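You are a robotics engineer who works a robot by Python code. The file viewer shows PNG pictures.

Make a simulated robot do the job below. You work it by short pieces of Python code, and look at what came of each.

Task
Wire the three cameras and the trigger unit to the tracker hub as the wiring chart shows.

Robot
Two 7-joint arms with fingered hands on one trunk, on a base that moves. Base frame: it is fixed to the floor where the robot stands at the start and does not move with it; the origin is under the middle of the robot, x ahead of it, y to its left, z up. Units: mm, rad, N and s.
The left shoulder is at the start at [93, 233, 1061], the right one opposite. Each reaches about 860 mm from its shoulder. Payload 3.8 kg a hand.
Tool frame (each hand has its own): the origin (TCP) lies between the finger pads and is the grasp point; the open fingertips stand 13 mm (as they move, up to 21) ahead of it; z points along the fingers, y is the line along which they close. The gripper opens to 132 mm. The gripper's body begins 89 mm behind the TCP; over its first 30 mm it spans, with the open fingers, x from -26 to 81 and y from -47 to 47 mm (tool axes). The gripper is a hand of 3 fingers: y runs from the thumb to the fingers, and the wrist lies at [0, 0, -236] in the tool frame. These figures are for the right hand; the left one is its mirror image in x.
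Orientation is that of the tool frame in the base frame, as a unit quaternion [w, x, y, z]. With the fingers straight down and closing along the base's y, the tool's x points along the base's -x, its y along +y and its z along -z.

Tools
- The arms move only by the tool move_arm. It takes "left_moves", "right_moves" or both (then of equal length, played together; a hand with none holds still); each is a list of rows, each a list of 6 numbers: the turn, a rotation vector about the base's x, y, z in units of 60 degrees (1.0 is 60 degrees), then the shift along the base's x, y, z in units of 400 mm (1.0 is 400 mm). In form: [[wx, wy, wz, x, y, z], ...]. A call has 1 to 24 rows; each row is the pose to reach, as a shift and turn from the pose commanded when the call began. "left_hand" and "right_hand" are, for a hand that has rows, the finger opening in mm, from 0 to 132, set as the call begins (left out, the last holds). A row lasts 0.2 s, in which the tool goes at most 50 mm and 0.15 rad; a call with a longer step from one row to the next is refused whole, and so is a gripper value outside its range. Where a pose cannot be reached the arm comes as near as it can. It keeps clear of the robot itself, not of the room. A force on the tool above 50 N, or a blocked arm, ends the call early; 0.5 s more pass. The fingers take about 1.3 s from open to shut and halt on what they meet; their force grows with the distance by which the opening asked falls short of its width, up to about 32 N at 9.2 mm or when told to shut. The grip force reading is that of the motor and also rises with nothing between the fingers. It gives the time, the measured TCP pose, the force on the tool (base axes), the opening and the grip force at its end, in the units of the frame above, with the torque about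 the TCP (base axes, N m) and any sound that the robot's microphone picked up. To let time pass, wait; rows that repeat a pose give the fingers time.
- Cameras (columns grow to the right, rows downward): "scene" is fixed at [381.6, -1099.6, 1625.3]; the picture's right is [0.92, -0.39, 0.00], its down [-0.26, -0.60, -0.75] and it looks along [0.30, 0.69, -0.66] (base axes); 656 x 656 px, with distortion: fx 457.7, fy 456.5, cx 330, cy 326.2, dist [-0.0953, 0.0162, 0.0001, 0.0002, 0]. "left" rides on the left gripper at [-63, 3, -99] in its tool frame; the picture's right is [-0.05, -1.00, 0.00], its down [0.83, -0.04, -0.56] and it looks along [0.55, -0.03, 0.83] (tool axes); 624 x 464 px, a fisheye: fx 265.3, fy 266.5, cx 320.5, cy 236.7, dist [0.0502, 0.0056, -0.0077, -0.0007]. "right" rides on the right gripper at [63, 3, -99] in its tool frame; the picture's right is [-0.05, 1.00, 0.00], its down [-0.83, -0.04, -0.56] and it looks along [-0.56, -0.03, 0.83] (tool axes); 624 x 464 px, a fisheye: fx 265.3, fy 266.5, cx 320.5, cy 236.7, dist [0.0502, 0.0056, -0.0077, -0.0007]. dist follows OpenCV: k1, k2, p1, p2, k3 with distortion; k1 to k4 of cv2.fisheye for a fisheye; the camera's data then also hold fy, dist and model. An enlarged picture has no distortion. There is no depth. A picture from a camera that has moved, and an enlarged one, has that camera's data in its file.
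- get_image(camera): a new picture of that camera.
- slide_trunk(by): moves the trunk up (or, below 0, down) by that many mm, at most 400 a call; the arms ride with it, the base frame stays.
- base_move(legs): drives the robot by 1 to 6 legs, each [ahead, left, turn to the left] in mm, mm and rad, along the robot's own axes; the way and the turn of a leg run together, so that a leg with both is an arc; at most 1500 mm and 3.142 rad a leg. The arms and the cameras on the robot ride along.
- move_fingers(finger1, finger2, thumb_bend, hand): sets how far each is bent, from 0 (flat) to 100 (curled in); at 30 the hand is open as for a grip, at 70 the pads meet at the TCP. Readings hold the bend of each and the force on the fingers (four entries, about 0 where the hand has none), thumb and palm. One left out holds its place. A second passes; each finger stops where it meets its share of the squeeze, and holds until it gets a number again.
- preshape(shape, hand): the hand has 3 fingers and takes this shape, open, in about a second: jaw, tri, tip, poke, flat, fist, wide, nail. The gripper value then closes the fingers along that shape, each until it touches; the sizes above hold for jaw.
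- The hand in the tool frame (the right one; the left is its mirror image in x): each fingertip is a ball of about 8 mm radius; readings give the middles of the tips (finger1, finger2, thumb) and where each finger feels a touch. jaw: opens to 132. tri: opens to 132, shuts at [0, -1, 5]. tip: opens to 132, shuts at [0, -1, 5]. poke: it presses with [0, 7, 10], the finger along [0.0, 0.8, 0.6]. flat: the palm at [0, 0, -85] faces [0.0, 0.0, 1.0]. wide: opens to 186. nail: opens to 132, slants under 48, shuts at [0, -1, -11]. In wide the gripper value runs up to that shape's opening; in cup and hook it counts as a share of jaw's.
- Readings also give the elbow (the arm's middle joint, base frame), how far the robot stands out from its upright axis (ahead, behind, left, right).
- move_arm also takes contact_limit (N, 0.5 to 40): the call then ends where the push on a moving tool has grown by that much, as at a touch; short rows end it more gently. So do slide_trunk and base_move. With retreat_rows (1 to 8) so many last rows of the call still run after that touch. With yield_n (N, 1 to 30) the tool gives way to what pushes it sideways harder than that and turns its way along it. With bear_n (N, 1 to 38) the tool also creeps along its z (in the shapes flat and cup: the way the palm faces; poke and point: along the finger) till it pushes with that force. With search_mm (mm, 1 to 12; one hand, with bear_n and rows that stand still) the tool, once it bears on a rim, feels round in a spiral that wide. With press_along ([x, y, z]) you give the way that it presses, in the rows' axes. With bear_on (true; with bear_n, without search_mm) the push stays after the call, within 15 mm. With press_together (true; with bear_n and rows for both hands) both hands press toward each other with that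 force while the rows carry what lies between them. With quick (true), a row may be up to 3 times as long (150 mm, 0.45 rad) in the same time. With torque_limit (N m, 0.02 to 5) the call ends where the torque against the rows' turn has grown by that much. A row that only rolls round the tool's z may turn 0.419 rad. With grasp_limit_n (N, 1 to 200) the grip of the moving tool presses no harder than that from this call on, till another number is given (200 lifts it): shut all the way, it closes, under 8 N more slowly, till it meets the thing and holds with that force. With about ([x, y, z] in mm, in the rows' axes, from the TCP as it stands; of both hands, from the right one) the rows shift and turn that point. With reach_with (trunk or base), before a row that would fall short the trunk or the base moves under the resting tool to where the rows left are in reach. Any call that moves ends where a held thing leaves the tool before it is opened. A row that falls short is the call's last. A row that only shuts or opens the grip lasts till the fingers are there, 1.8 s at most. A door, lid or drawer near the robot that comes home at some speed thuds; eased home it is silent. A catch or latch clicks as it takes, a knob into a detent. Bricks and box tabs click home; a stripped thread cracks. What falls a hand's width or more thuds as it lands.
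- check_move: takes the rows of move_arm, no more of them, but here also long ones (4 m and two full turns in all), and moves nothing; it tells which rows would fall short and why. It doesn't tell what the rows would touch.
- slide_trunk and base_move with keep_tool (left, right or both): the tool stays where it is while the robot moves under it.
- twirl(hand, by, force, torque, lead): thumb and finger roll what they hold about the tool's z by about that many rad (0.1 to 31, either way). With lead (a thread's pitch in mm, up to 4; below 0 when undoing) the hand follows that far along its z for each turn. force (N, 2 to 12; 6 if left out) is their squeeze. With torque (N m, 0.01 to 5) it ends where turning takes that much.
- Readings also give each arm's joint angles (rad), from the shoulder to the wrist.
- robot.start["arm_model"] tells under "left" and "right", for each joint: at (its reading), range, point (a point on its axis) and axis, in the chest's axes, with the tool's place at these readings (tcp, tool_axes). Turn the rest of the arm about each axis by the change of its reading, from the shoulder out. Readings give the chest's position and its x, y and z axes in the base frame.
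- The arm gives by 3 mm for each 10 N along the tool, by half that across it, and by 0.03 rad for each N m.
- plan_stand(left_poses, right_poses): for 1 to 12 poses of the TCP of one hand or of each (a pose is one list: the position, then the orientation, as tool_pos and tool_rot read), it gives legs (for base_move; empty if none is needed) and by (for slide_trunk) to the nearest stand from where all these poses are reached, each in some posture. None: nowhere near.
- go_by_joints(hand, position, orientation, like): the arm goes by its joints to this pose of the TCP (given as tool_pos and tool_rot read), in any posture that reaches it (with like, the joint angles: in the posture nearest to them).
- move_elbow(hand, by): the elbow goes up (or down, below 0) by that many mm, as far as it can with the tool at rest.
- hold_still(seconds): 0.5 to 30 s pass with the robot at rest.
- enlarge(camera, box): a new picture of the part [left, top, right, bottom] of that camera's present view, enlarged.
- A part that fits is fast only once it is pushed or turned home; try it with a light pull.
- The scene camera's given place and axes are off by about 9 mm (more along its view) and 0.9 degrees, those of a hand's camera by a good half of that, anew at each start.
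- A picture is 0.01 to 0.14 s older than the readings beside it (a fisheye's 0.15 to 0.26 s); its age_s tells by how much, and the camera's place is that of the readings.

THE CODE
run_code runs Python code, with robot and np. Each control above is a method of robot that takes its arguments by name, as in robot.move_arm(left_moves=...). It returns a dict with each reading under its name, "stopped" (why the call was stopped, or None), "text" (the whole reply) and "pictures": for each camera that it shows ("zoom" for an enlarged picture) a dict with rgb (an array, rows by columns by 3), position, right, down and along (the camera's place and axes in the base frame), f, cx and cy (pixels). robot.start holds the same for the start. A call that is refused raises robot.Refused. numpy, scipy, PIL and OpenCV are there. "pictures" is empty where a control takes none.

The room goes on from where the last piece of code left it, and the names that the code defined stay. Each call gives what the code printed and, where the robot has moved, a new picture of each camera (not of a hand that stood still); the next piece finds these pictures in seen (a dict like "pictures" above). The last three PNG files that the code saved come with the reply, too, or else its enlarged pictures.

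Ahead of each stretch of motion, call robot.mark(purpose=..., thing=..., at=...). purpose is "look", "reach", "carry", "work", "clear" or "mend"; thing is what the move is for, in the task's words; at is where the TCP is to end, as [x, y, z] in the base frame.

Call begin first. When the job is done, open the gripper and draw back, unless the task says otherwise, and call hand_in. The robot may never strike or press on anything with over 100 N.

Request:
begin()

```text
The code runs in /workdir/runs/start0.
time: 0.0
left_tool_pos: [505.8, -41.7, 987.7]
left_tool_rot: [0.0, 0.0, 1.0, 0.0]
left_ft_force: [-0.4, -1.3, -1.0]
left_moment: [0.02, -0.02, -0.01]
left_grip_width: 132.0
left_finger_force: 0.2
left_shape: jaw
left_bend: [30.0, 30.0, 30.0]
left_finger forces: [0.1, 0.0, 0.1, 0.1, 0.0, 0.1]
left_fingertips: [[-11.4, 74.0, 6.0], [12.1, 74.2, 4.8], [-0.3, -75.5, 4.3]]
left_joint angles: [2.344, 0.602, -1.262, 1.351, -1.293, 1.752, -0.269]
left_elbow: [400.5, 231.9, 1162.6]
right_tool_pos: [287.9, -446.1, 1177.6]
right_tool_rot: [-0.001, 0.0, 1.0, 0.0]
right_ft_force: [-0.1, 0.3, 0.1]
right_moment: [0.0, 0.01, 0.0]
right_grip_width: 132.1
right_finger_force: 0.1
right_shape: jaw
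right_bend: [30.0, 30.0, 30.0]
right_finger forces: [0.1, 0.0, 0.0, 0.0, 0.0, 0.0]
right_fingertips: [[12.3, 74.5, 5.6], [-12.0, 73.8, 4.7], [-0.8, -75.1, 3.8]]
right_joint angles: [2.717, 0.368, 1.176, 1.7, 0.789, 2.011, -0.281]
right_elbow: [342.6, -191.9, 1270.5]
trunk travel left (down, up): [-350.0, 132.0]
robot x, y, heading: [-1.8, -4.2, -0.004]
stands out: [593.0, 280.0, 308.0, 533.0]
chest position: [46.3, 0.5, 1048.8]
chest axes: [[0.874, 0.0, -0.4859], [0.0, 1.0, 0.0], [0.4859, 0.0, 0.874]]
at 0 s; pictures: scene, right, left
```

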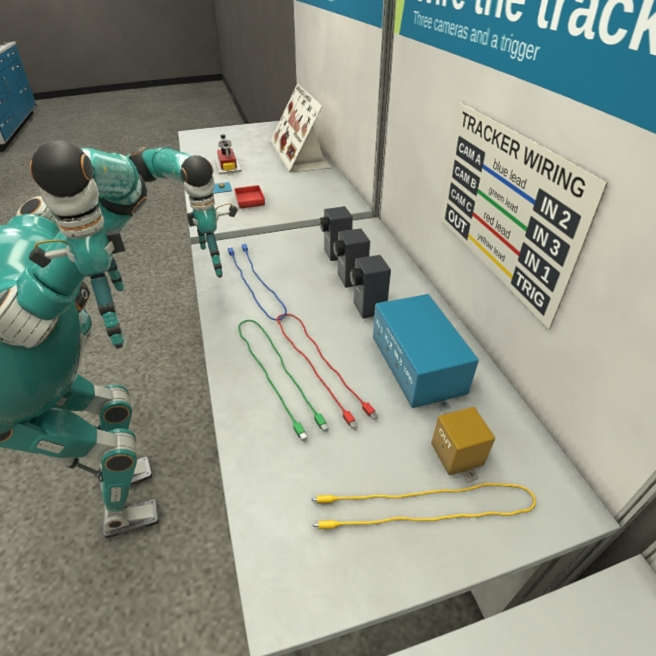

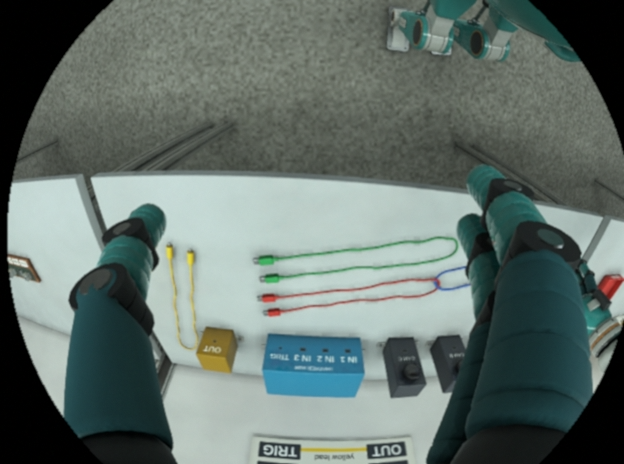

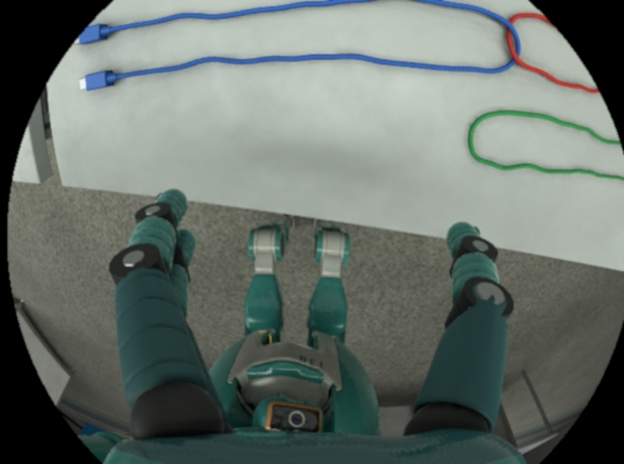

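```python
import os, json
print(os.getcwd(), os.listdir('.'))
print(robot.start.keys())
for k,v in robot.start['pictures'].items():
    print(k,{a:(b if a!='rgb' else b.shape) for a,b in v.items()})
print(robot.start['arm_model'])
r1=robot.enlarge(camera='scene',box=[420,90,620,340])
r2=robot.enlarge(camera='scene',box=[300,190,510,490])
r3=robot.enlarge(camera='right',box=[180,300,480,420])
print(r1['text'])
print({a:(b if a!='rgb' else b.shape) for a,b in r3['pictures']['zoom'].items()})
```

```text
/workdir/runs/start0 ['now.json', '.link', '.new', '.mark', '.shown', 'printed.txt', 'pics']
dict_keys(['stopped', 'text', 'time', 'left_tool_pos', 'left_tool_rot', 'left_ft_force', 'left_moment', 'left_grip_width', 'left_finger_force', 'left_shape', 'left_bend', 'left_finger forces', 'left_fingertips', 'left_joint angles', 'left_elbow', 'right_tool_pos', 'right_tool_rot', 'right_ft_force', 'right_moment', 'right_grip_width', 'right_finger_force', 'right_shape', 'right_bend', 'right_finger forces', 'right_fingertips', 'right_joint angles', 'right_elbow', 'trunk travel left (down, up)', 'robot x, y, heading', 'stands out', 'chest position', 'chest axes', 'pictures', 'arm_model'])
scene {'position': array([  381.6, -1099.6,  1625.3]), 'right': array([ 0.9203, -0.3911,  0.    ]), 'down': array([-0.2565, -0.6036, -0.7549]), 'along': array([ 0.2952,  0.6947, -0.6559]), 'f': 457.7, 'cx': 330.0, 'cy': 326.2, 'fy': 456.5, 'dist': array([-0.0953,  0.0162,  0.0001,  0.0002,  0.    ]), 'model': 'radial', 'age_s': 0.12, 'rgb': (656, 656, 3)}
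right {'position': array([ 227.7, -444.2, 1277.4]), 'right': array([0.0506, 0.9988, 0.001 ]), 'down': array([ 0.8308, -0.0426,  0.5549]), 'along': array([ 0.5543, -0.0272, -0.8319]), 'f': 265.3, 'cx': 320.5, 'cy': 236.7, 'fy': 266.5, 'dist': array([ 0.0502,  0.0056, -0.0077, -0.0007]), 'model': 'fisheye', 'age_s': 0.201, 'rgb': (464, 624, 3)}
left {'position': array([ 566.6,  -39.6, 1088.3]), 'right': array([ 0.0506, -0.9987, -0.    ]), 'down': array([-0.8306, -0.0421,  0.5553]), 'along': array([-0.5545, -0.028 , -0.8317]), 'f': 265.3, 'cx': 320.5, 'cy': 236.7, 'fy': 266.5, 'dist': array([ 0.0502,  0.0056, -0.0077, -0.0007]), 'model': 'fisheye', 'age_s': 0.208, 'rgb': (464, 624, 3)}
{'left': {'at': [2.3438, 0.60266, -1.26117, 1.35019, -1.29399, 1.75231, -0.26808], 'range': [[-1.15192, 2.96706], [-0.40143, 2.56563], [-2.56563, 2.56563], [0.03491, 2.51327], [-2.86234, 2.86234], [-2.00713, 2.00713], [-3.00197, 3.00197]], 'point': [[20.0, 173.9, 0.0], [34.6, 232.7, 33.1], [100.7, 241.2, 103.2], [254.6, 231.6, 270.6], [287.7, 150.3, 317.8], [316.1, -41.6, 375.4], [342.8, -41.6, 327.3]], 'axis': [[0.0, -0.9553, -0.2955], [-0.6983, -0.2115, 0.6838], [-0.6832, -0.0878, -0.7249], [0.7301, -0.0951, -0.6767], [-0.1402, 0.9484, -0.2845], [0.8428, 0.2652, 0.4684], [-0.4858, 0.0001, 0.8741]], 'slides': [False, False, False, False, False, False, False], 'tcp': [430.9, -41.7, 168.8], 'tool_axes': [[-0.8741, -0.0002, -0.4858], [-0.0002, 1.0, -0.0002], [0.4858, -0.0001, -0.8741]]}, 'right': {'at': [2.71748, 0.36879, 1.17635, 1.70065, 0.78941, 2.00992, -0.281], 'range': [[-1.15192, 2.96706], [-0.40143, 2.56563], [-2.56563, 2.56563], [0.03491, 2.51327], [-2.86234, 2.86234], [-2.00713, 2.00713], [-3.00197, 3.00197]], 'point': [[20.0, -173.9, 0.0], [28.4, -231.4, 37.2], [68.1, -211.8, 123.2],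 [149.6, -191.1, 334.7], [119.6, -271.2, 386.0], [33.4, -447.1, 436.6], [60.1, -447.1, 388.5]], 'axis': [[0.0, -0.9553, 0.2955], [0.9114, -0.1216, -0.3932], [0.4106, 0.2031, 0.8889], [0.8306, -0.4856, -0.2727], [-0.4263, -0.8694, 0.2498], [0.8393, -0.2772, 0.4676], [0.4866, -0.0005, -0.8737]], 'slides': [False, False, False, False, False, False, False], 'tcp': [148.4, -447.2, 230.1], 'tool_axes': [[-0.8737, -0.0001, -0.4866], [0.0002, 1.0, -0.0005], [0.4866, -0.0005, -0.8737]]}}
2.46 times; it has an f, cx and cy of its own
{'position': array([ 227.7, -444.2, 1277.4]), 'right': array([0.0506, 0.9988, 0.001 ]), 'down': array([ 0.8308, -0.0426,  0.5549]), 'along': array([ 0.5543, -0.0272, -0.8319]), 'f': 423.2, 'cx': 287.1, 'cy': 68.1, 'age_s': 0.201, 'rgb': (624, 624, 3)}
at 0 s; pictures: 002_zoom.png, 003_zoom.png, 004_zoom.png
```

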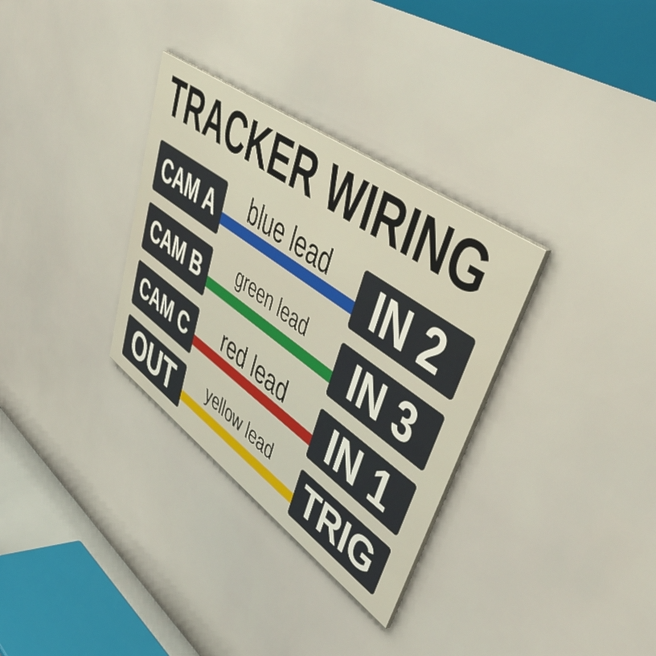

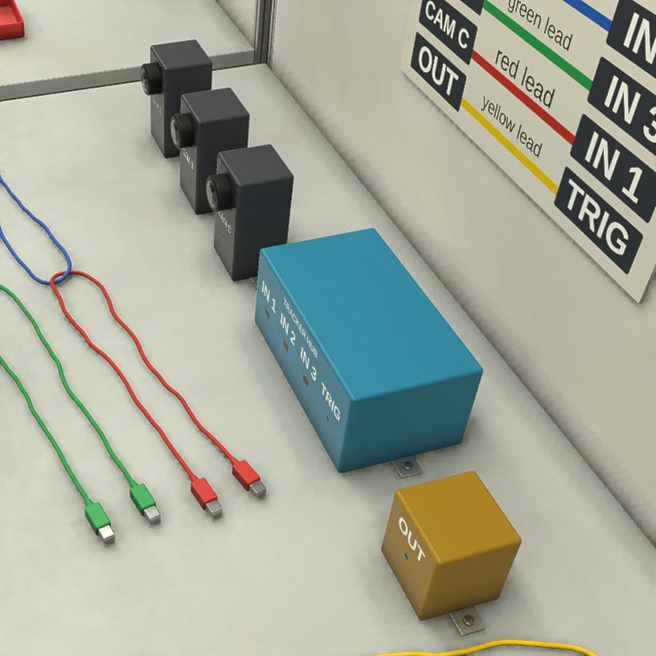

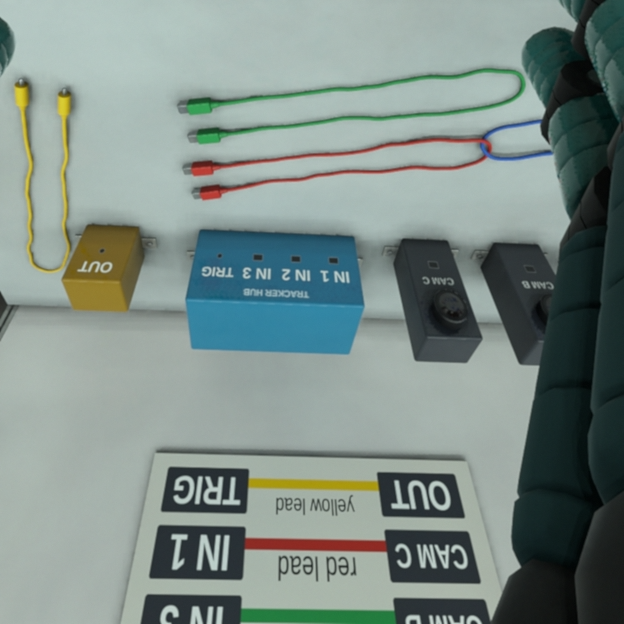

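```python
from PIL import Image
import cv2
Z={}
def zoom(cam,box,name=None,save=True):
    r=robot.enlarge(camera=cam,box=list(box))
    p=r['pictures']['zoom']
    if name: Z[name]=p
    return p
zoom('scene',[285,385,385,455],'s_plugs')
zoom('right',[250,245,300,325],'r_plugs')
zoom('right',[262,325,372,385],'r_hub')
for k in Z: print(k,{a:(b if a!='rgb' else b.shape) for a,b in Z[k].items()})
```

```text
s_plugs {'position': array([  381.6, -1099.6,  1625.3]), 'right': array([ 0.9203, -0.3911,  0.    ]), 'down': array([-0.2565, -0.6036, -0.7549]), 'along': array([ 0.2952,  0.6947, -0.6559]), 'f': 2976.0, 'cx': 294.9, 'cy': -287.5, 'age_s': 0.12, 'rgb': (656, 656, 3)}
r_plugs {'position': array([ 227.7, -444.2, 1277.4]), 'right': array([0.0506, 0.9988, 0.001 ]), 'down': array([ 0.8308, -0.0426,  0.5549]), 'along': array([ 0.5543, -0.0272, -0.8319]), 'f': 1962.6, 'cx': 662.7, 'cy': -61.5, 'age_s': 0.201, 'rgb': (624, 624, 3)}
r_hub {'position': array([ 227.7, -444.2, 1277.4]), 'right': array([0.0506, 0.9988, 0.001 ]), 'down': array([ 0.8308, -0.0426,  0.5549]), 'along': array([ 0.5543, -0.0272, -0.8319]), 'f': 1353.4, 'cx': 332.3, 'cy': -339.3, 'age_s': 0.201, 'rgb': (624, 624, 3)}
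at 0 s; pictures: 005_zoom.png, 006_zoom.png, 007_zoom.png
```

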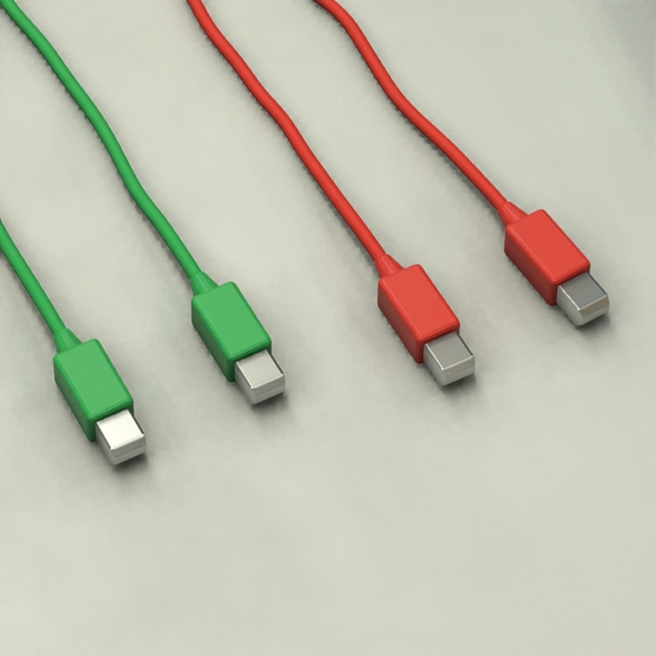

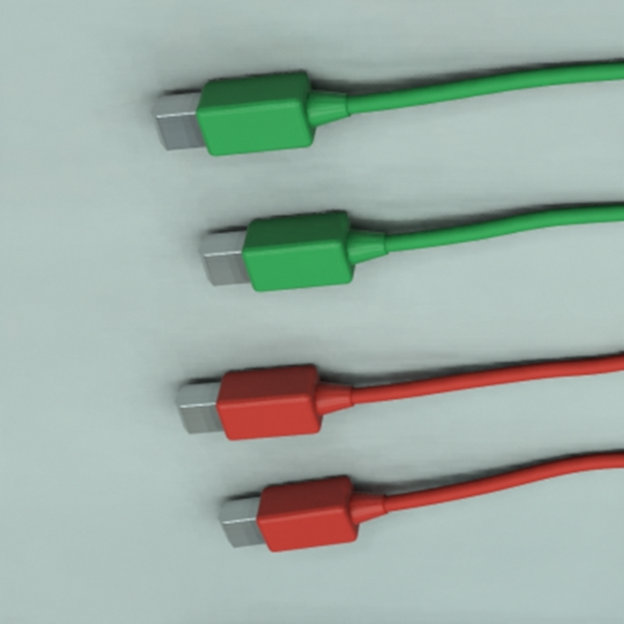

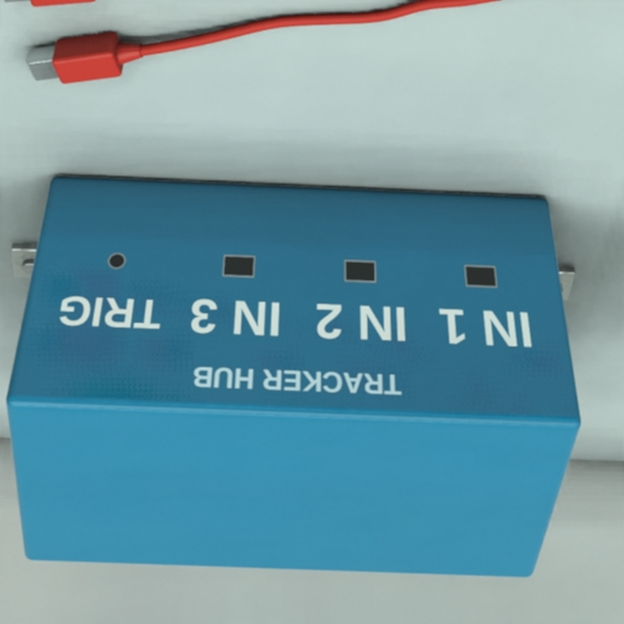

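```python
zoom('right',[155,235,210,290],'r_yplugs')
zoom('right',[380,325,470,400],'r_cams')
zoom('left',[65,10,155,100],'l_blue')
```

```text
at 0 s; pictures: 008_zoom.png, 009_zoom.png, 010_zoom.png
```

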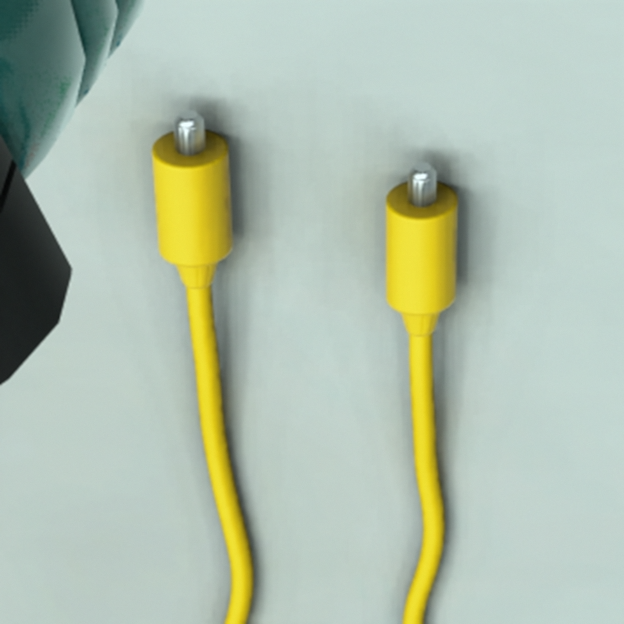

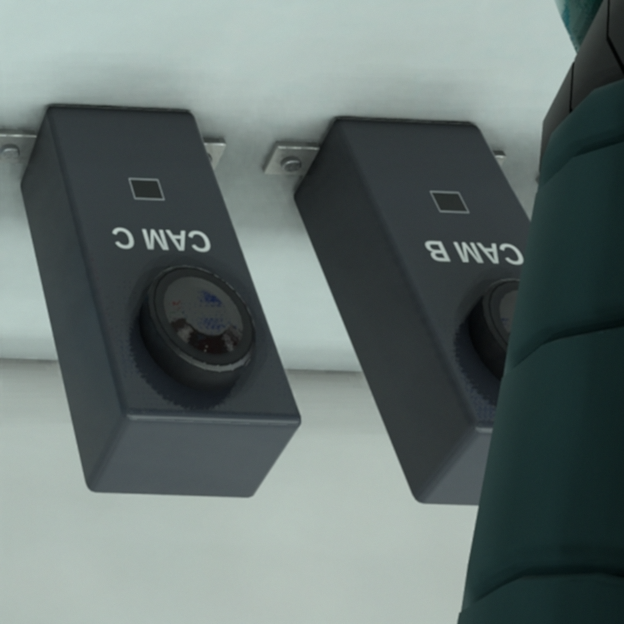

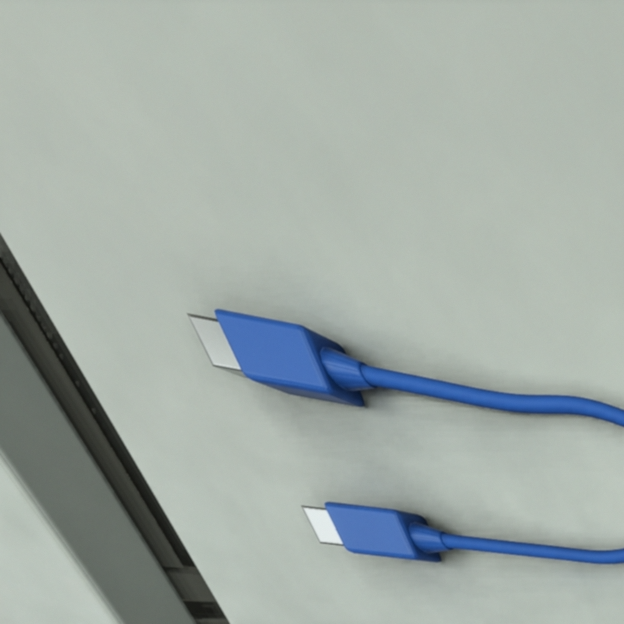

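```python
zoom('scene',[300,480,360,540],'s_yplugs')
zoom('scene',[205,225,315,335],'s_blue')
zoom('scene',[305,200,425,320],'s_cams')
```

```text
at 0 s; pictures: 011_zoom.png, 012_zoom.png, 013_zoom.png
```

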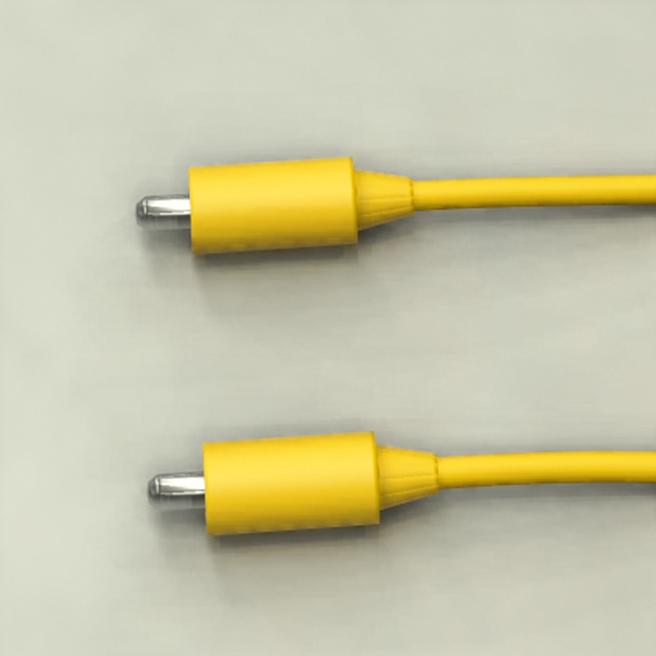

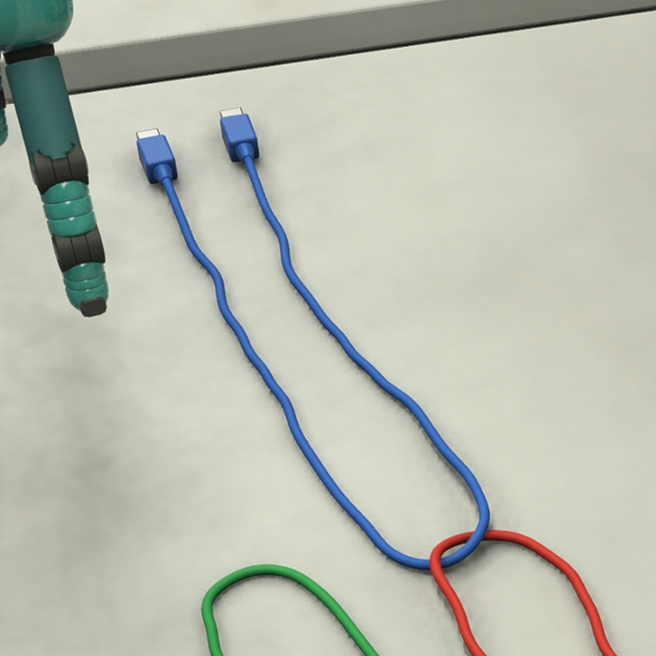

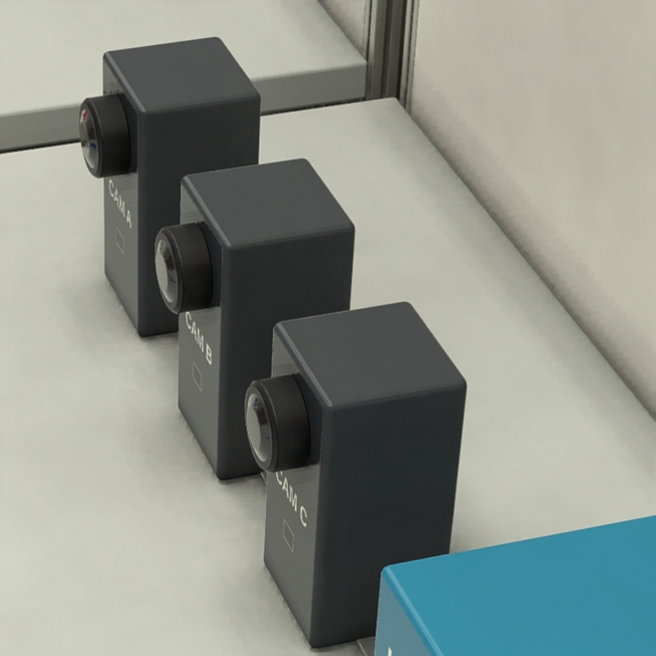

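```python
np.set_printoptions(precision=2,suppress=True,linewidth=160)
def ray(p,u,v):
    if p.get('model')=='fisheye':
        K=np.array([[p['f'],0,p['cx']],[0,p['fy'],p['cy']],[0,0,1]])
        x,y=cv2.fisheye.undistortPoints(np.array([[[u,v]]],float),K,np.array(p['dist'],float))[0,0]
    elif p.get('model')=='radial':
        K=np.array([[p['f'],0,p['cx']],[0,p['fy'],p['cy']],[0,0,1]])
        x,y=cv2.undistortPoints(np.array([[[u,v]]],float),K,np.array(p['dist'],float))[0,0]
    else:
        x=(u-p['cx'])/p['f']; y=(v-p['cy'])/p.get('fy',p['f'])
    d=np.array(p['right'])*x+np.array(p['down'])*y+np.array(p['along'])
    return np.array(p['position'],float), d/np.linalg.norm(d)
def tri(*obs):
    A=np.zeros((3,3));b=np.zeros(3);R=[]
    for p,u,v in obs:
        o,d=ray(p,u,v);M=np.eye(3)-np.outer(d,d);A+=M;b+=M@o;R.append((o,M))
    X=np.linalg.solve(A,b)
    return X,[round(float(np.linalg.norm(M@(X-o))),1) for o,M in R]
def onz(p,u,v,z):
    o,d=ray(p,u,v);return o+d*(z-o[2])/d[2]
def onx(p,u,v,x):
    o,d=ray(p,u,v);return o+d*(x-o[0])/d[0]
def proj(p,X):
    d=np.array(X,float)-p['position']
    x,y,z=d@p['right'],d@p['down'],d@p['along']
    if p.get('model')=='fisheye':
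        r=np.hypot(x,y);th=np.arctan2(r,z);k=p['dist'];td=th*(1+k[0]*th**2+k[1]*th**4+k[2]*th**6+k[3]*th**8)
        return np.array([p['cx']+p['f']*td*x/r,p['cy']+p['fy']*td*y/r])
    x/=z;y/=z
    if p.get('model')=='radial':
        k=p['dist'];r2=x*x+y*y;s=1+k[0]*r2+k[1]*r2*r2
        x,y=x*s,y*s
    return np.array([p['cx']+p['f']*x,p['cy']+p.get('fy',p['f'])*y])
P0=robot.start['pictures']
# plug top-face centres
print('g1',tri((Z['s_plugs'],93,378),(Z['r_plugs'],257,127)))
print('g2',tri((Z['s_plugs'],232,320),(Z['r_plugs'],300,265)))
print('r1',tri((Z['s_plugs'],419,300),(Z['r_plugs'],271,416)))
print('r2',tri((Z['s_plugs'],547,246),(Z['r_plugs'],310,528)))
print('y1',tri((Z['s_yplugs'],292,483),(Z['r_yplugs'],192,200)))
print('y2',tri((Z['s_yplugs'],274,205),(Z['r_yplugs'],421,250)))
print('b1',tri((Z['s_blue'],156,150),(Z['l_blue'],370,530)))
print('b2',tri((Z['s_blue'],239,128),(Z['l_blue'],275,350)))
print('C',tri((Z['s_cams'],288,535),(Z['r_cams'],146,188)))
print('B',tri((Z['s_cams'],197,376),(Z['r_cams'],449,202)))
zoom('scene',[365,300,425,400],'s_hub')
zoom('scene',[420,400,500,480],'s_out')
zoom('scene',[262,300,302,340],'s_link')
```

```text
g1 (array([ 543.02, -566.72,  879.12]), [3.2, 3.2])
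g2 (array([ 590.38, -562.95,  879.84]), [3.7, 3.7])
r1 (array([ 646.32, -579.72,  881.79]), [3.8, 3.8])
r2 (array([ 692.95, -575.82,  882.49]), [4.7, 4.7])
y1 (array([ 514.54, -773.49,  876.97]), [0.8, 0.8])
y2 (array([ 530.49, -728.52,  876.5 ]), [1.4, 1.4])
b1 (array([582.7 , 183.88, 855.55]), [1.2, 1.2])
b2 (array([629.32, 179.02, 862.12]), [2.4, 2.4])
C (array([ 815.1 , -264.72,  917.61]), [7.6, 7.6])
B (array([ 829.55, -124.32,  919.29]), [8.9, 8.9])
at 0 s; pictures: 014_zoom.png, 015_zoom.png, 016_zoom.png
```

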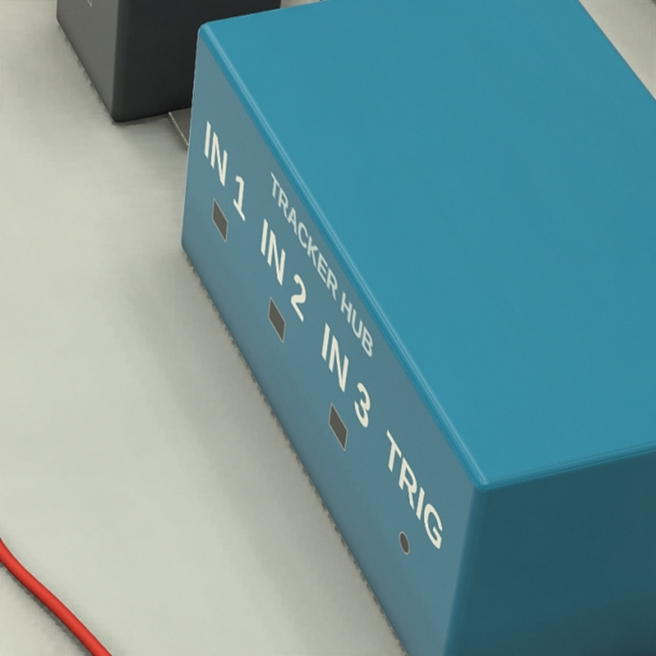

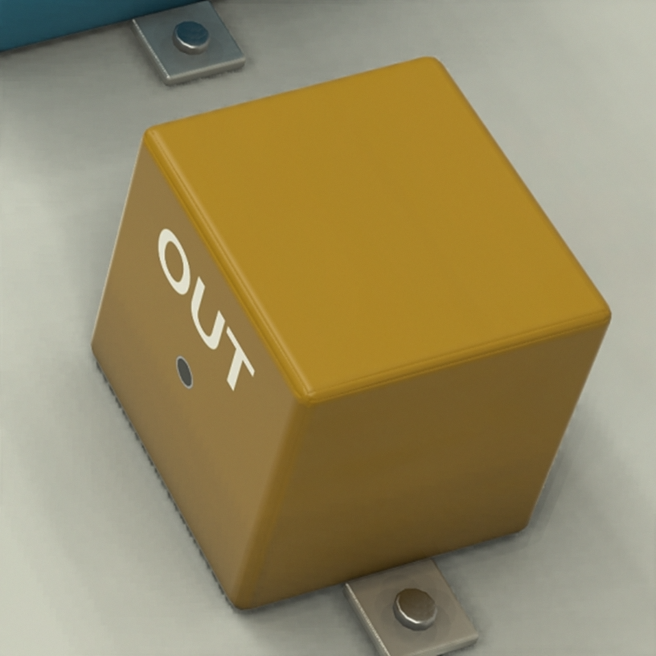

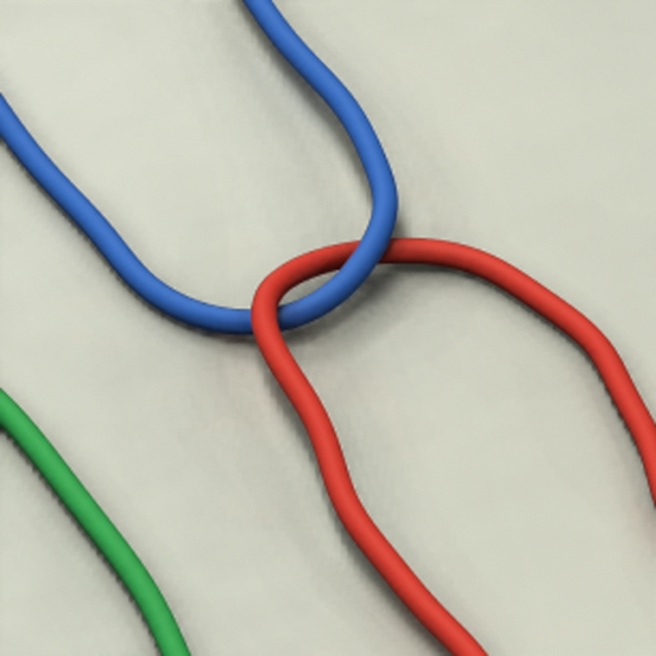

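```python
zoom('scene',[160,150,290,280],'s_lhand')
zoom('right',[190,315,250,375],'r_out')
zoom('left',[480,5,550,75],'l_link')
```

```text
at 0 s; pictures: 017_zoom.png, 018_zoom.png, 019_zoom.png
```

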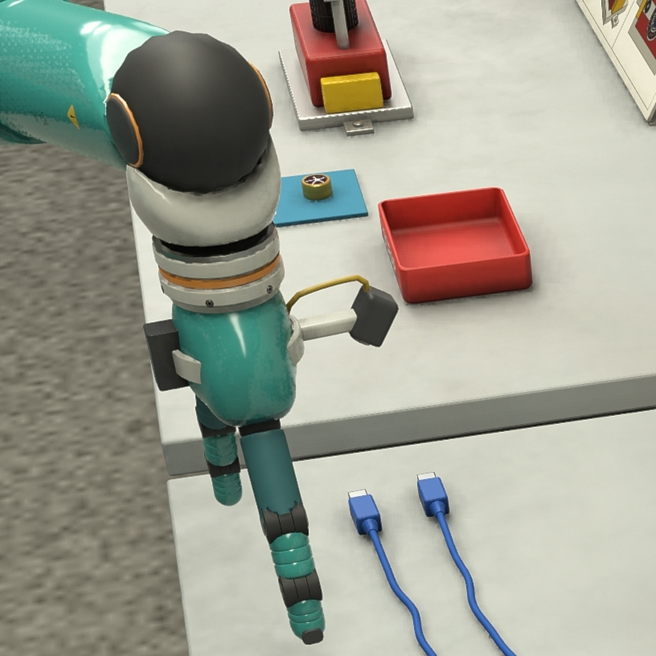

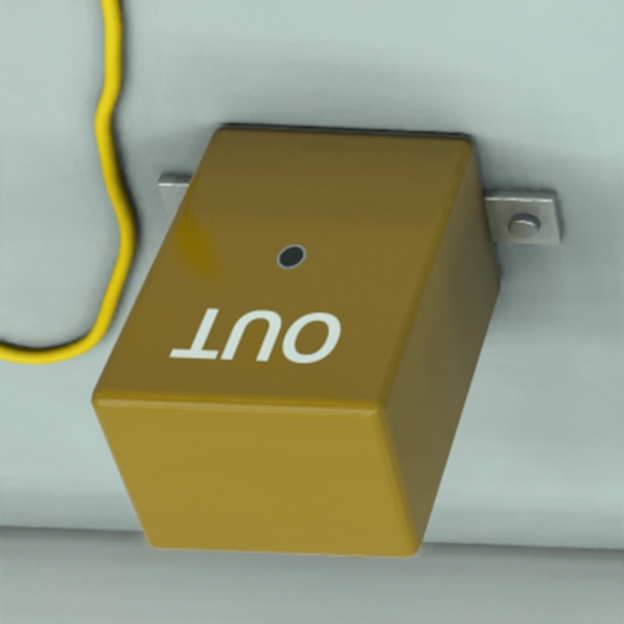

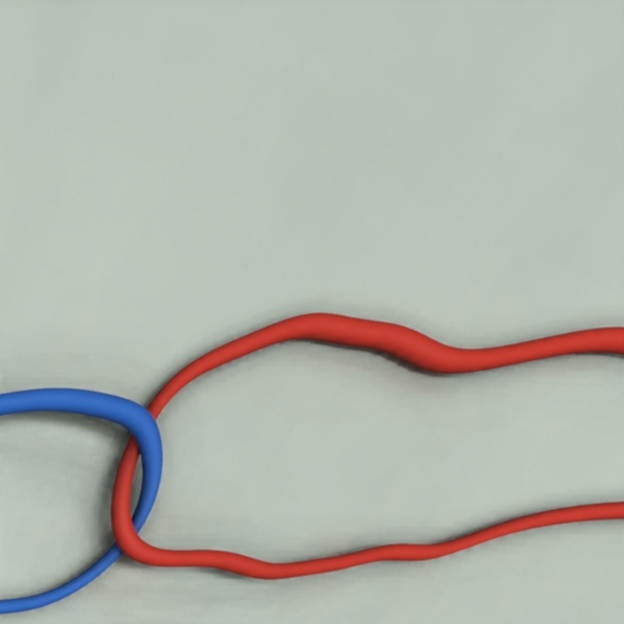

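```python
zoom('right',[410,230,480,300],'r_link')
zoom('left',[455,100,555,200],'l_green')
zoom('scene',[20,130,180,360],'s_rhand')
```

```text
at 0 s; pictures: 020_zoom.png, 021_zoom.png, 022_zoom.png
```

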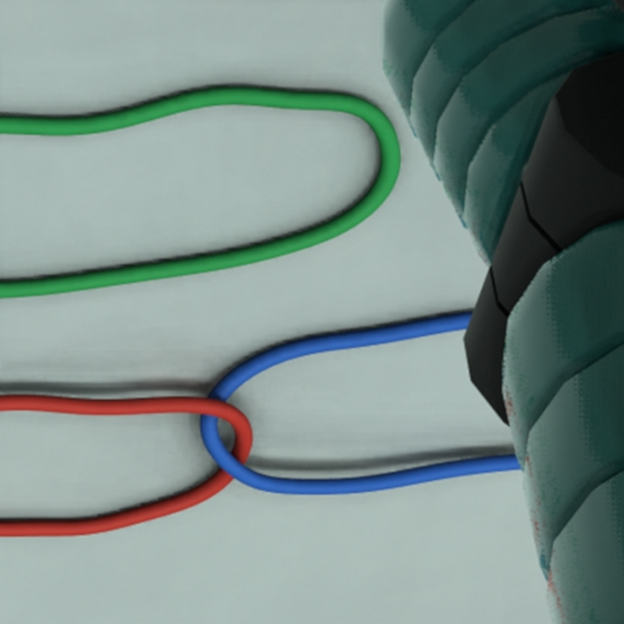

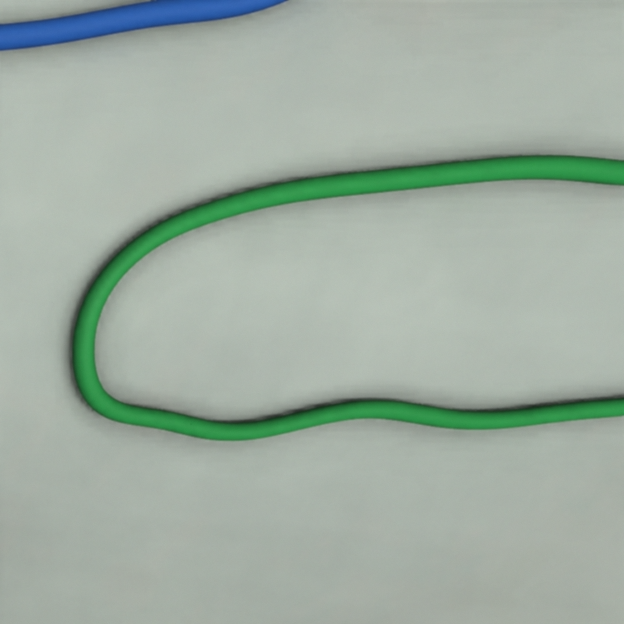

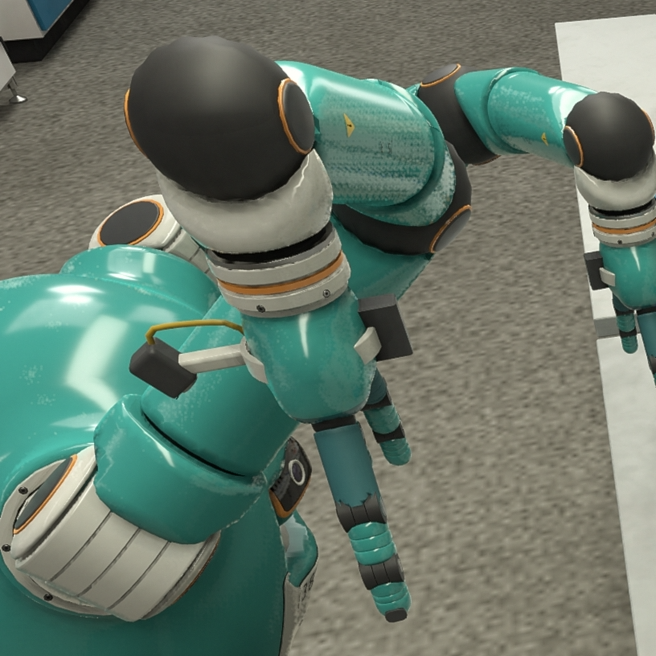

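```python
from scipy.spatial.transform import Rotation as Rot
from scipy.optimize import least_squares
OBS=[] # (cam, pic, name, u, v)
def ob(cam,pic,**kw):
    for n,(u,v) in kw.items(): OBS.append((cam,Z[pic],n,u,v))
ob('scene','s_plugs',g1=(93,378),g2=(232,320),r1=(419,300),r2=(547,246))
ob('right','r_plugs',g1=(260,128),g2=(302,265),r1=(272,416),r2=(311,528))
ob('scene','s_yplugs',y1=(292,483),y2=(274,205),y1t=(150,488),y2t=(138,212),y1b=(437,470),y2b=(413,194))
ob('right','r_yplugs',y1=(192,199),y2=(421,249),y1b=(200,287),y2b=(420,334))
ob('scene','s_blue',b1=(155,149),b2=(238,127))
ob('left','l_blue',b1=(370,529),b2=(275,348))
ob('scene','s_cams',C=(288,535),B=(197,376),A=(120,241),Ctl=(275,324),Ctr=(327,408),Cbr=(314,646))
ob('right','r_cams',C=(146,188),B=(449,202),Ctl=(299,420),Ctr=(124,415),Cbr=(50,105))
ob('scene','s_hub',IN1=(220,221),IN2=(277,320),IN3=(338,427),TRIG=(405,543),Htl=(200,27),Htr=(482,487),Hbl=(182,243))
ob('right','r_hub',IN1=(481,276),IN2=(360,271),IN3=(239,266),TRIG=(117,261),Htl=(579,422),Htr=(9,402),Hbl=(547,198))
ob('scene','s_out',OUT=(184,372),Otl=(146,131),Otr=(302,403),Obr=(240,607),Obl=(93,354),Obbr=(610,316),Obbl=(435,57))
ob('right','r_out',OUT=(291,256),Otl=(382,406),Otr=(93,400),Obr=(219,128),Obl=(471,137),Obbr=(149,547),Obbl=(416,555))
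ob('scene','s_link',L1=(371,253),L2=(266,320))
ob('right','r_link',L1=(233,468),L2=(213,407))
ob('left','l_link',L1=(145,422),L2=(127,543))
def camcorr(p,cam,c):
    # c: 6 params in the camera's own frame (shift mm, rotvec rad)
    R=np.array([p['right'],p['down'],p['along']],float).T
    U,_,Vt=np.linalg.svd(R);R=U@Vt
    q=dict(p);R2=R@Rot.from_rotvec(c[3:]).as_matrix()
    q['position']=np.array(p['position'])+R@c[:3];q['right'],q['down'],q['along']=R2.T
    return q
CAL={k:np.zeros(6) for k in('scene','left','right')}
def solve0():
    names=sorted({o[2] for o in OBS});X0={}
    for n in names:
        oo=[(o[1],o[3],o[4]) for o in OBS if o[2]==n]
        X0[n]=tri(*oo)[0] if len(oo)>1 else onz(*oo[0],915 if n=='A' else 870)
    x0=np.r_[np.zeros(18),np.concatenate([X0[n] for n in names]),860,16,915,8]
    def un(x):
        cal={k:x[6*i:6*i+6] for i,k in enumerate(('scene','left','right'))}
        return cal,{n:x[18+3*i:21+3*i] for i,n in enumerate(names)},x[-4:]
    def res(x):
        cal,X,(zt,hp,zs,hy)=un(x);r=[]
        for cam,p,n,u,v in OBS:
            r+=list((proj(camcorr(p,cam,cal[cam]),X[n])-[u,v])/(1.5 if n[0] not in 'HO' or n=='OUT' else 3))
        for k,(s,a) in dict(scene=(6,0.009),left=(3,0.005),right=(3,0.005)).items():
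            r+=list(cal[k][:3]/s)+list(cal[k][3:]/a)
        for n in('g1','g2','r1','r2','b1','b2'): r.append((X[n][2]-zt-hp)/0.3)
        for n in('y1','y2','y1t','y2t','y1b','y2b'): r.append((X[n][2]-zt-hy)/0.5)
        for n in('Cbr','Hbl','Obr','Obl'): r.append((X[n][2]-zt-1)/1)
        for n in('IN1','IN2','IN3','TRIG'): r.append((X[n][2]-zs)/0.3)
        r.append((X['A'][2]-X['B'][2])/0.5);r.append((X['C'][2]-X['B'][2])/0.5)
        r.append((X['Htl'][2]-X['Htr'][2])/0.7)
        return np.array(r)
    s=least_squares(res,x0,x_scale='jac');cal,X,e=un(s.x)
    print('rms',np.sqrt(np.mean(s.fun**2)),e)
    return cal,X
cal,X=solve0()
for k in cal: print(k,cal[k][:3],np.degrees(cal[k][3:]))
for n in X: print(n,X[n])
```

```text
rms 0.8243715421635406 [862.26  12.46 907.32   8.94]
scene [ -4.16  -8.18 -12.04] [-0.03  0.37  0.08]
left [ 1.72  2.42 -3.7 ] [-0.09 -0.34 -0.12]
right [ 2.21 -3.51  7.2 ] [ 0.27  0.02 -0.51]
A [858.91  35.33 905.81]
B [ 842.63 -107.02  905.81]
C [ 825.83 -252.26  905.88]
Cbr [ 824.2  -287.89  862.74]
Ctl [ 831.25 -217.15 1005.14]
Ctr [ 821.9  -290.26 1006.22]
Hbl [ 814.7  -364.12  863.19]
Htl [ 813.61 -364.91  970.82]
Htr [ 787.31 -601.03  971.01]
IN1 [ 808.3  -400.45  907.24]
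IN2 [ 802.11 -455.39  907.31]
IN3 [ 795.81 -510.12  907.36]
L1 [ 639.92 -198.43  868.02]
L2 [ 614.12 -209.68  868.15]
OUT [ 769.72 -732.27  908.37]
Obbl [ 853.33 -702.76  951.51]
Obbr [ 843.58 -779.81  952.43]
Obl [ 776.7  -695.1   863.01]
Obr [ 768.65 -770.59  864.11]
Otl [ 777.06 -693.29  950.09]
Otr [ 766.58 -770.78  951.83]
TRIG [ 789.74 -565.02  907.39]
b1 [583.28 169.79 874.73]
b2 [630.19 172.14 874.78]
g1 [ 543.75 -560.79  874.74]
g2 [ 591.88 -556.99  874.63]
r1 [ 649.62 -573.77  874.75]
r2 [ 697.59 -569.69  874.67]
y1 [ 515.87 -769.23  871.03]
y1b [ 538.88 -776.62  871.34]
y1t [ 494.39 -760.89  871.2 ]
y2 [ 531.77 -723.83  870.93]
y2b [ 554.62 -731.61  871.51]
y2t [ 510.11 -715.91  871.2 ]
at 0 s; pictures: none, as the robot has not moved
```

```python
import time
def C(p,cam): return camcorr(p,cam,CAL[cam])
CAL.update(cal)
S0=C(P0['scene'],'scene');R0=C(P0['right'],'right');L0=C(P0['left'],'left')
ZT=862
print('front edge',[onz(S0,u,v,ZT) for u,v in[(191,244),(215,440),(249,655)]],[onz(R0,u,v,ZT) for u,v in[(92,176),(300,176),(450,188)]],onz(L0,62,186,ZT),onz(L0,600,268,ZT))
print('back edge',[onz(S0,u,v,ZT) for u,v in[(378,218),(620,530)]])
print('yellow loop',onz(S0,535,497,ZT+2),onz(S0,490,484,ZT+2),onz(S0,490,516,ZT+2))
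print('green loop',onz(S0,248,321,ZT+2))
sc=C(Z['s_cams'],'scene');rc=C(Z['r_cams'],'right')
print('lens C',tri((sc,259,424),(rc,204,318)))
print('lens top/bottom',tri((sc,259,378),(rc,212,370)),tri((sc,265,470),(rc,195,267)))
sp=C(Z['s_plugs'],'scene')
for n,pts in dict(g2=[(191,291),(235,281),(273,345),(227,359)],r1=[(377,273),(421,264),(461,324),(416,337)]).items():
    q=np.array([onz(sp,u,v,ZT+12.5) for u,v in pts]);print(n,q,np.linalg.norm(q-np.roll(q,1,0),axis=1))
AM=robot.start['arm_model']
def fk(hand,q):
    m=AM[hand];R=np.eye(3);t=np.zeros(3);pts=[]
    for i in range(7):
        p=np.array(m['point'][i]);a=np.array(m['axis'][i]);a=a/np.linalg.norm(a)
        pts.append(R@p+t)
        Ri=Rot.from_rotvec(a*(q[i]-m['at'][i])).as_matrix()
        t=R@(p-Ri@p)+t;R=R@Ri
    return R@np.array(m['tcp'])+t,R@np.array(m['tool_axes']).T,pts
def toolR(yaw,tilt,hand='right'):
    # plug axis has heading yaw (deg); fingers lean forward by tilt; camera behind
    a=np.radians(tilt);z=np.array([np.sin(a),0,-np.cos(a)]);x=np.array([-np.cos(a),0,-np.sin(a)])
    if hand=='left': x=-x
    return Rot.from_euler('z',yaw,degrees=True).as_matrix()@np.array([x,np.cross(z,x),z]).T
def quat(R): 
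    q=Rot.from_matrix(R).as_quat();return [q[3],q[0],q[1],q[2]]
def Rq(q): return Rot.from_quat([q[1],q[2],q[3],q[0]]).as_matrix()
print(np.array(robot.start['chest axes']).T@fk('right',AM['right']['at'])[0]+robot.start['chest position'])
def pose(p,yaw,tilt,hand='right'): return [float(v) for v in p]+[float(v) for v in quat(toolR(yaw,tilt,hand))]
n=np.array([np.cos(np.radians(-6.5)),np.sin(np.radians(-6.5)),0])
T=30
rp=[pose(X['r2'],-87,T),pose(X['g1'],-87,T),pose(X['y1'],161,T),pose(X['y2'],161,T)]+[pose(X[k]-18*n,-6.5,T) for k in('B','C','IN1','IN3','TRIG','OUT')]
lp=[pose(X['b1'],88,T,'left'),pose(X['b2'],88,T,'left')]+[pose(X[k]-18*n,-6.5,T,'left') for k in('A','IN2')]
print(robot.plan_stand(right_poses=rp)['text'])
print(robot.plan_stand(right_poses=rp,left_poses=lp)['text'])
```

```text
front edge [array([474.61, 280.15, 862.  ]), array([ 378.5 , -513.98,  862.  ]), array([ 334.26, -907.2 ,  862.  ])] [array([ 333.46, -908.27,  862.  ]), array([ 378.85, -483.32,  862.  ]), array([ 404.69, -222.91,  862.  ])] [471.56 282.46 862.  ] [ 372.41 -543.41  862.  ]
back edge [array([1126.57,  195.4 ,  862.  ]), array([ 987.83, -993.6 ,  862.  ])]
yellow loop [ 889.22 -875.98  864.  ] [ 828.85 -818.33  864.  ] [ 789.26 -870.46  864.  ]
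green loop [ 542.45 -180.41  864.  ]
lens C (array([ 808.27, -250.22,  975.3 ]), [0.2, 0.2])
lens top/bottom (array([ 805.88, -253.1 ,  999.94]), [3.1, 3.1]) (array([ 814.57, -246.23,  947.62]), [2.4, 2.4])
g2 [[ 584.68 -541.    874.5 ]
 [ 599.15 -542.86  874.5 ]
 [ 600.52 -570.82  874.5 ]
 [ 585.17 -570.08  874.5 ]] [29.08 14.59 28.   15.37]
r1 [[ 642.4  -557.89  874.5 ]
 [ 656.97 -560.18  874.5 ]
 [ 658.45 -586.8   874.5 ]
 [ 643.2  -585.76  874.5 ]] [27.88 14.75 26.66 15.29]
[ 287.81 -446.7  1177.8 ]
legs: [[225.0, -225.0, 0.0], [0.0, 0.0, 0.262]]
by: 100.0
legs: None
by: None
at 0 s; pictures: scene
```

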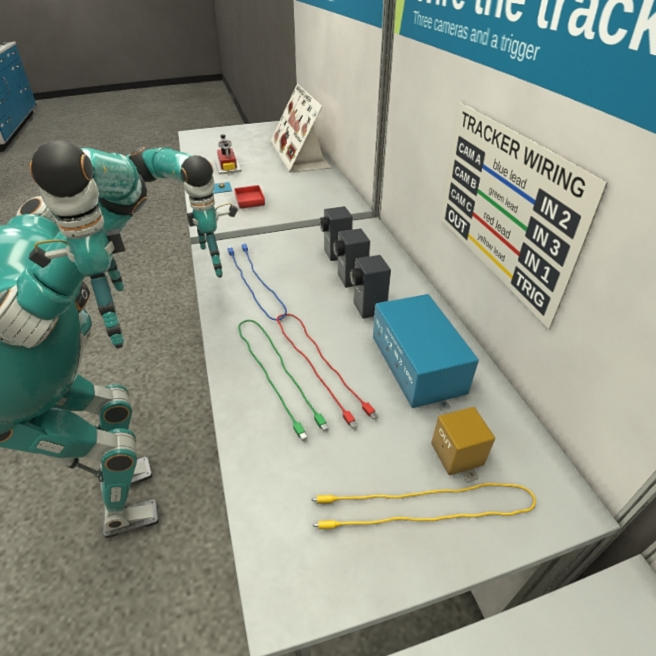

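```python
CH0=np.array(robot.start['chest position']);CA0=np.array(robot.start['chest axes']).T
def chest_at(bx,by,h,dz=0):
    Rz=Rot.from_euler('z',h,degrees=True).as_matrix()
    return Rz@CH0+[bx,by,dz],Rz@CA0
def ik(hand,ch,p,R,q0,iters=150,w=0.02):
    cp,cR=ch;p=cR.T@(np.array(p)-cp);R=cR.T@R
    rg=np.array(AM[hand]['range']);mid=rg.mean(1);half=(rg[:,1]-rg[:,0])/2
    def f(q):
        t,Rt,_=fk(hand,q)
        return np.r_[(t-p)/5,Rot.from_matrix(Rt@R.T).as_rotvec()*60,w*50*((q-mid)/half)**3]
    s=least_squares(f,np.clip(q0,rg[:,0]+1e-3,rg[:,1]-1e-3),bounds=(rg[:,0],rg[:,1]),max_nfev=iters)
    q=s.x;t,Rt,pts=fk(hand,q)
    return q,np.linalg.norm(t-p),np.min(np.minimum(q-rg[:,0],rg[:,1]-q)),cR@pts[3]+cp
def test(stand,hand,items,T=30):
    ch=chest_at(*stand);q=np.array(AM[hand]['at'])
    for nm,p,yaw in items:
        best=None
        for j7 in(-2,0,2):
            q0=np.array([1.5,0.5,0.3*(1 if hand=='right' else -1),1.2,0,1,j7])
            r=ik(hand,ch,p,toolR(yaw,T,hand),q0)
            sc_=r[1]-5*r[2]
            if best is None or sc_<best[0]: best=(sc_,r)
        q,e,m,el=best[1];print(hand,nm,q,'err %.1f marg %.2f'%(e,m),el.round(0))
st=(190,-230,-6.5)
test(st,'right',[('r2',X['r2'],-87),('g1',X['g1'],-87),('y1',X['y1'],161),('b2',X['b2'],88)]+[(k,X[k]-18*n,-6.5) for k in('B','C','IN1','IN2','TRIG','OUT')])
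test(st,'left',[('b1',X['b1'],88),('b2',X['b2'],88)]+[(k,X[k]-18*n,-6.5) for k in('A','B','IN2')])
```

```text
right r2 [ 1.61 -0.36  0.77  1.77  1.73  1.88  2.19] err 0.1 marg 0.05 [ 495. -320.  897.]
right g1 [ 1.32 -0.4   0.51  2.33  1.63  2.01  1.81] err 32.1 marg 0.00 [ 446. -320.  837.]
right y1 [ 2.37  0.49  2.13  1.46  0.75  1.54 -2.6 ] err 0.0 marg 0.40 [ 562. -526. 1150.]
right b2 [ 2.45 -0.4  -1.54  0.34 -0.94  1.01  1.09] err 14.6 marg 0.00 [ 459. -220. 1079.]
right B [ 2.3   0.08 -1.36  0.82  1.23 -1.42 -0.3 ] err 0.0 marg 0.48 [ 552. -347. 1100.]
right C [ 2.24  0.59 -1.44  1.49  1.26 -1.42 -0.14] err 0.0 marg 0.59 [ 571. -511. 1123.]
right IN1 [ 2.13  1.02 -1.39  1.81  1.25 -1.38 -0.25] err 0.0 marg 0.63 [ 524. -644. 1119.]
right IN2 [ 1.96  1.14 -1.19  1.87 -1.93  1.44  2.77] err 0.1 marg 0.23 [ 498. -686. 1089.]
right TRIG [ 1.9   1.43 -1.21  1.9   1.31 -1.27 -0.59] err 0.0 marg 0.62 [ 427. -744. 1103.]
right OUT [ 1.54  1.69 -0.93  1.69  1.51 -1.13 -1.09] err 0.0 marg 0.82 [ 343. -782. 1100.]
left b1 [ 1.06  1.89 -0.51  2.38 -1.64  1.83 -2.14] err 0.2 marg 0.13 [ 407.  292. 1127.]
left b2 [ 1.91  1.81 -1.41  2.24 -1.71  1.81 -2.21] err 0.1 marg 0.20 [ 437.  280. 1130.]
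left A [ 1.76  1.57 -1.11  1.84  1.37 -1.2  -0.79] err 0.0 marg 0.67 [ 501.  250. 1100.]
left B [ 2.01  1.27 -1.3   1.89  1.27 -1.33 -0.43] err 0.0 marg 0.62 [ 572.  175. 1108.]
left IN2 [ 2.28  0.25 -1.4   1.07  1.26 -1.43 -0.22] err 0.0 marg 0.57 [ 596. -150. 1110.]
at 0 s; pictures: none, as the robot has not moved
```

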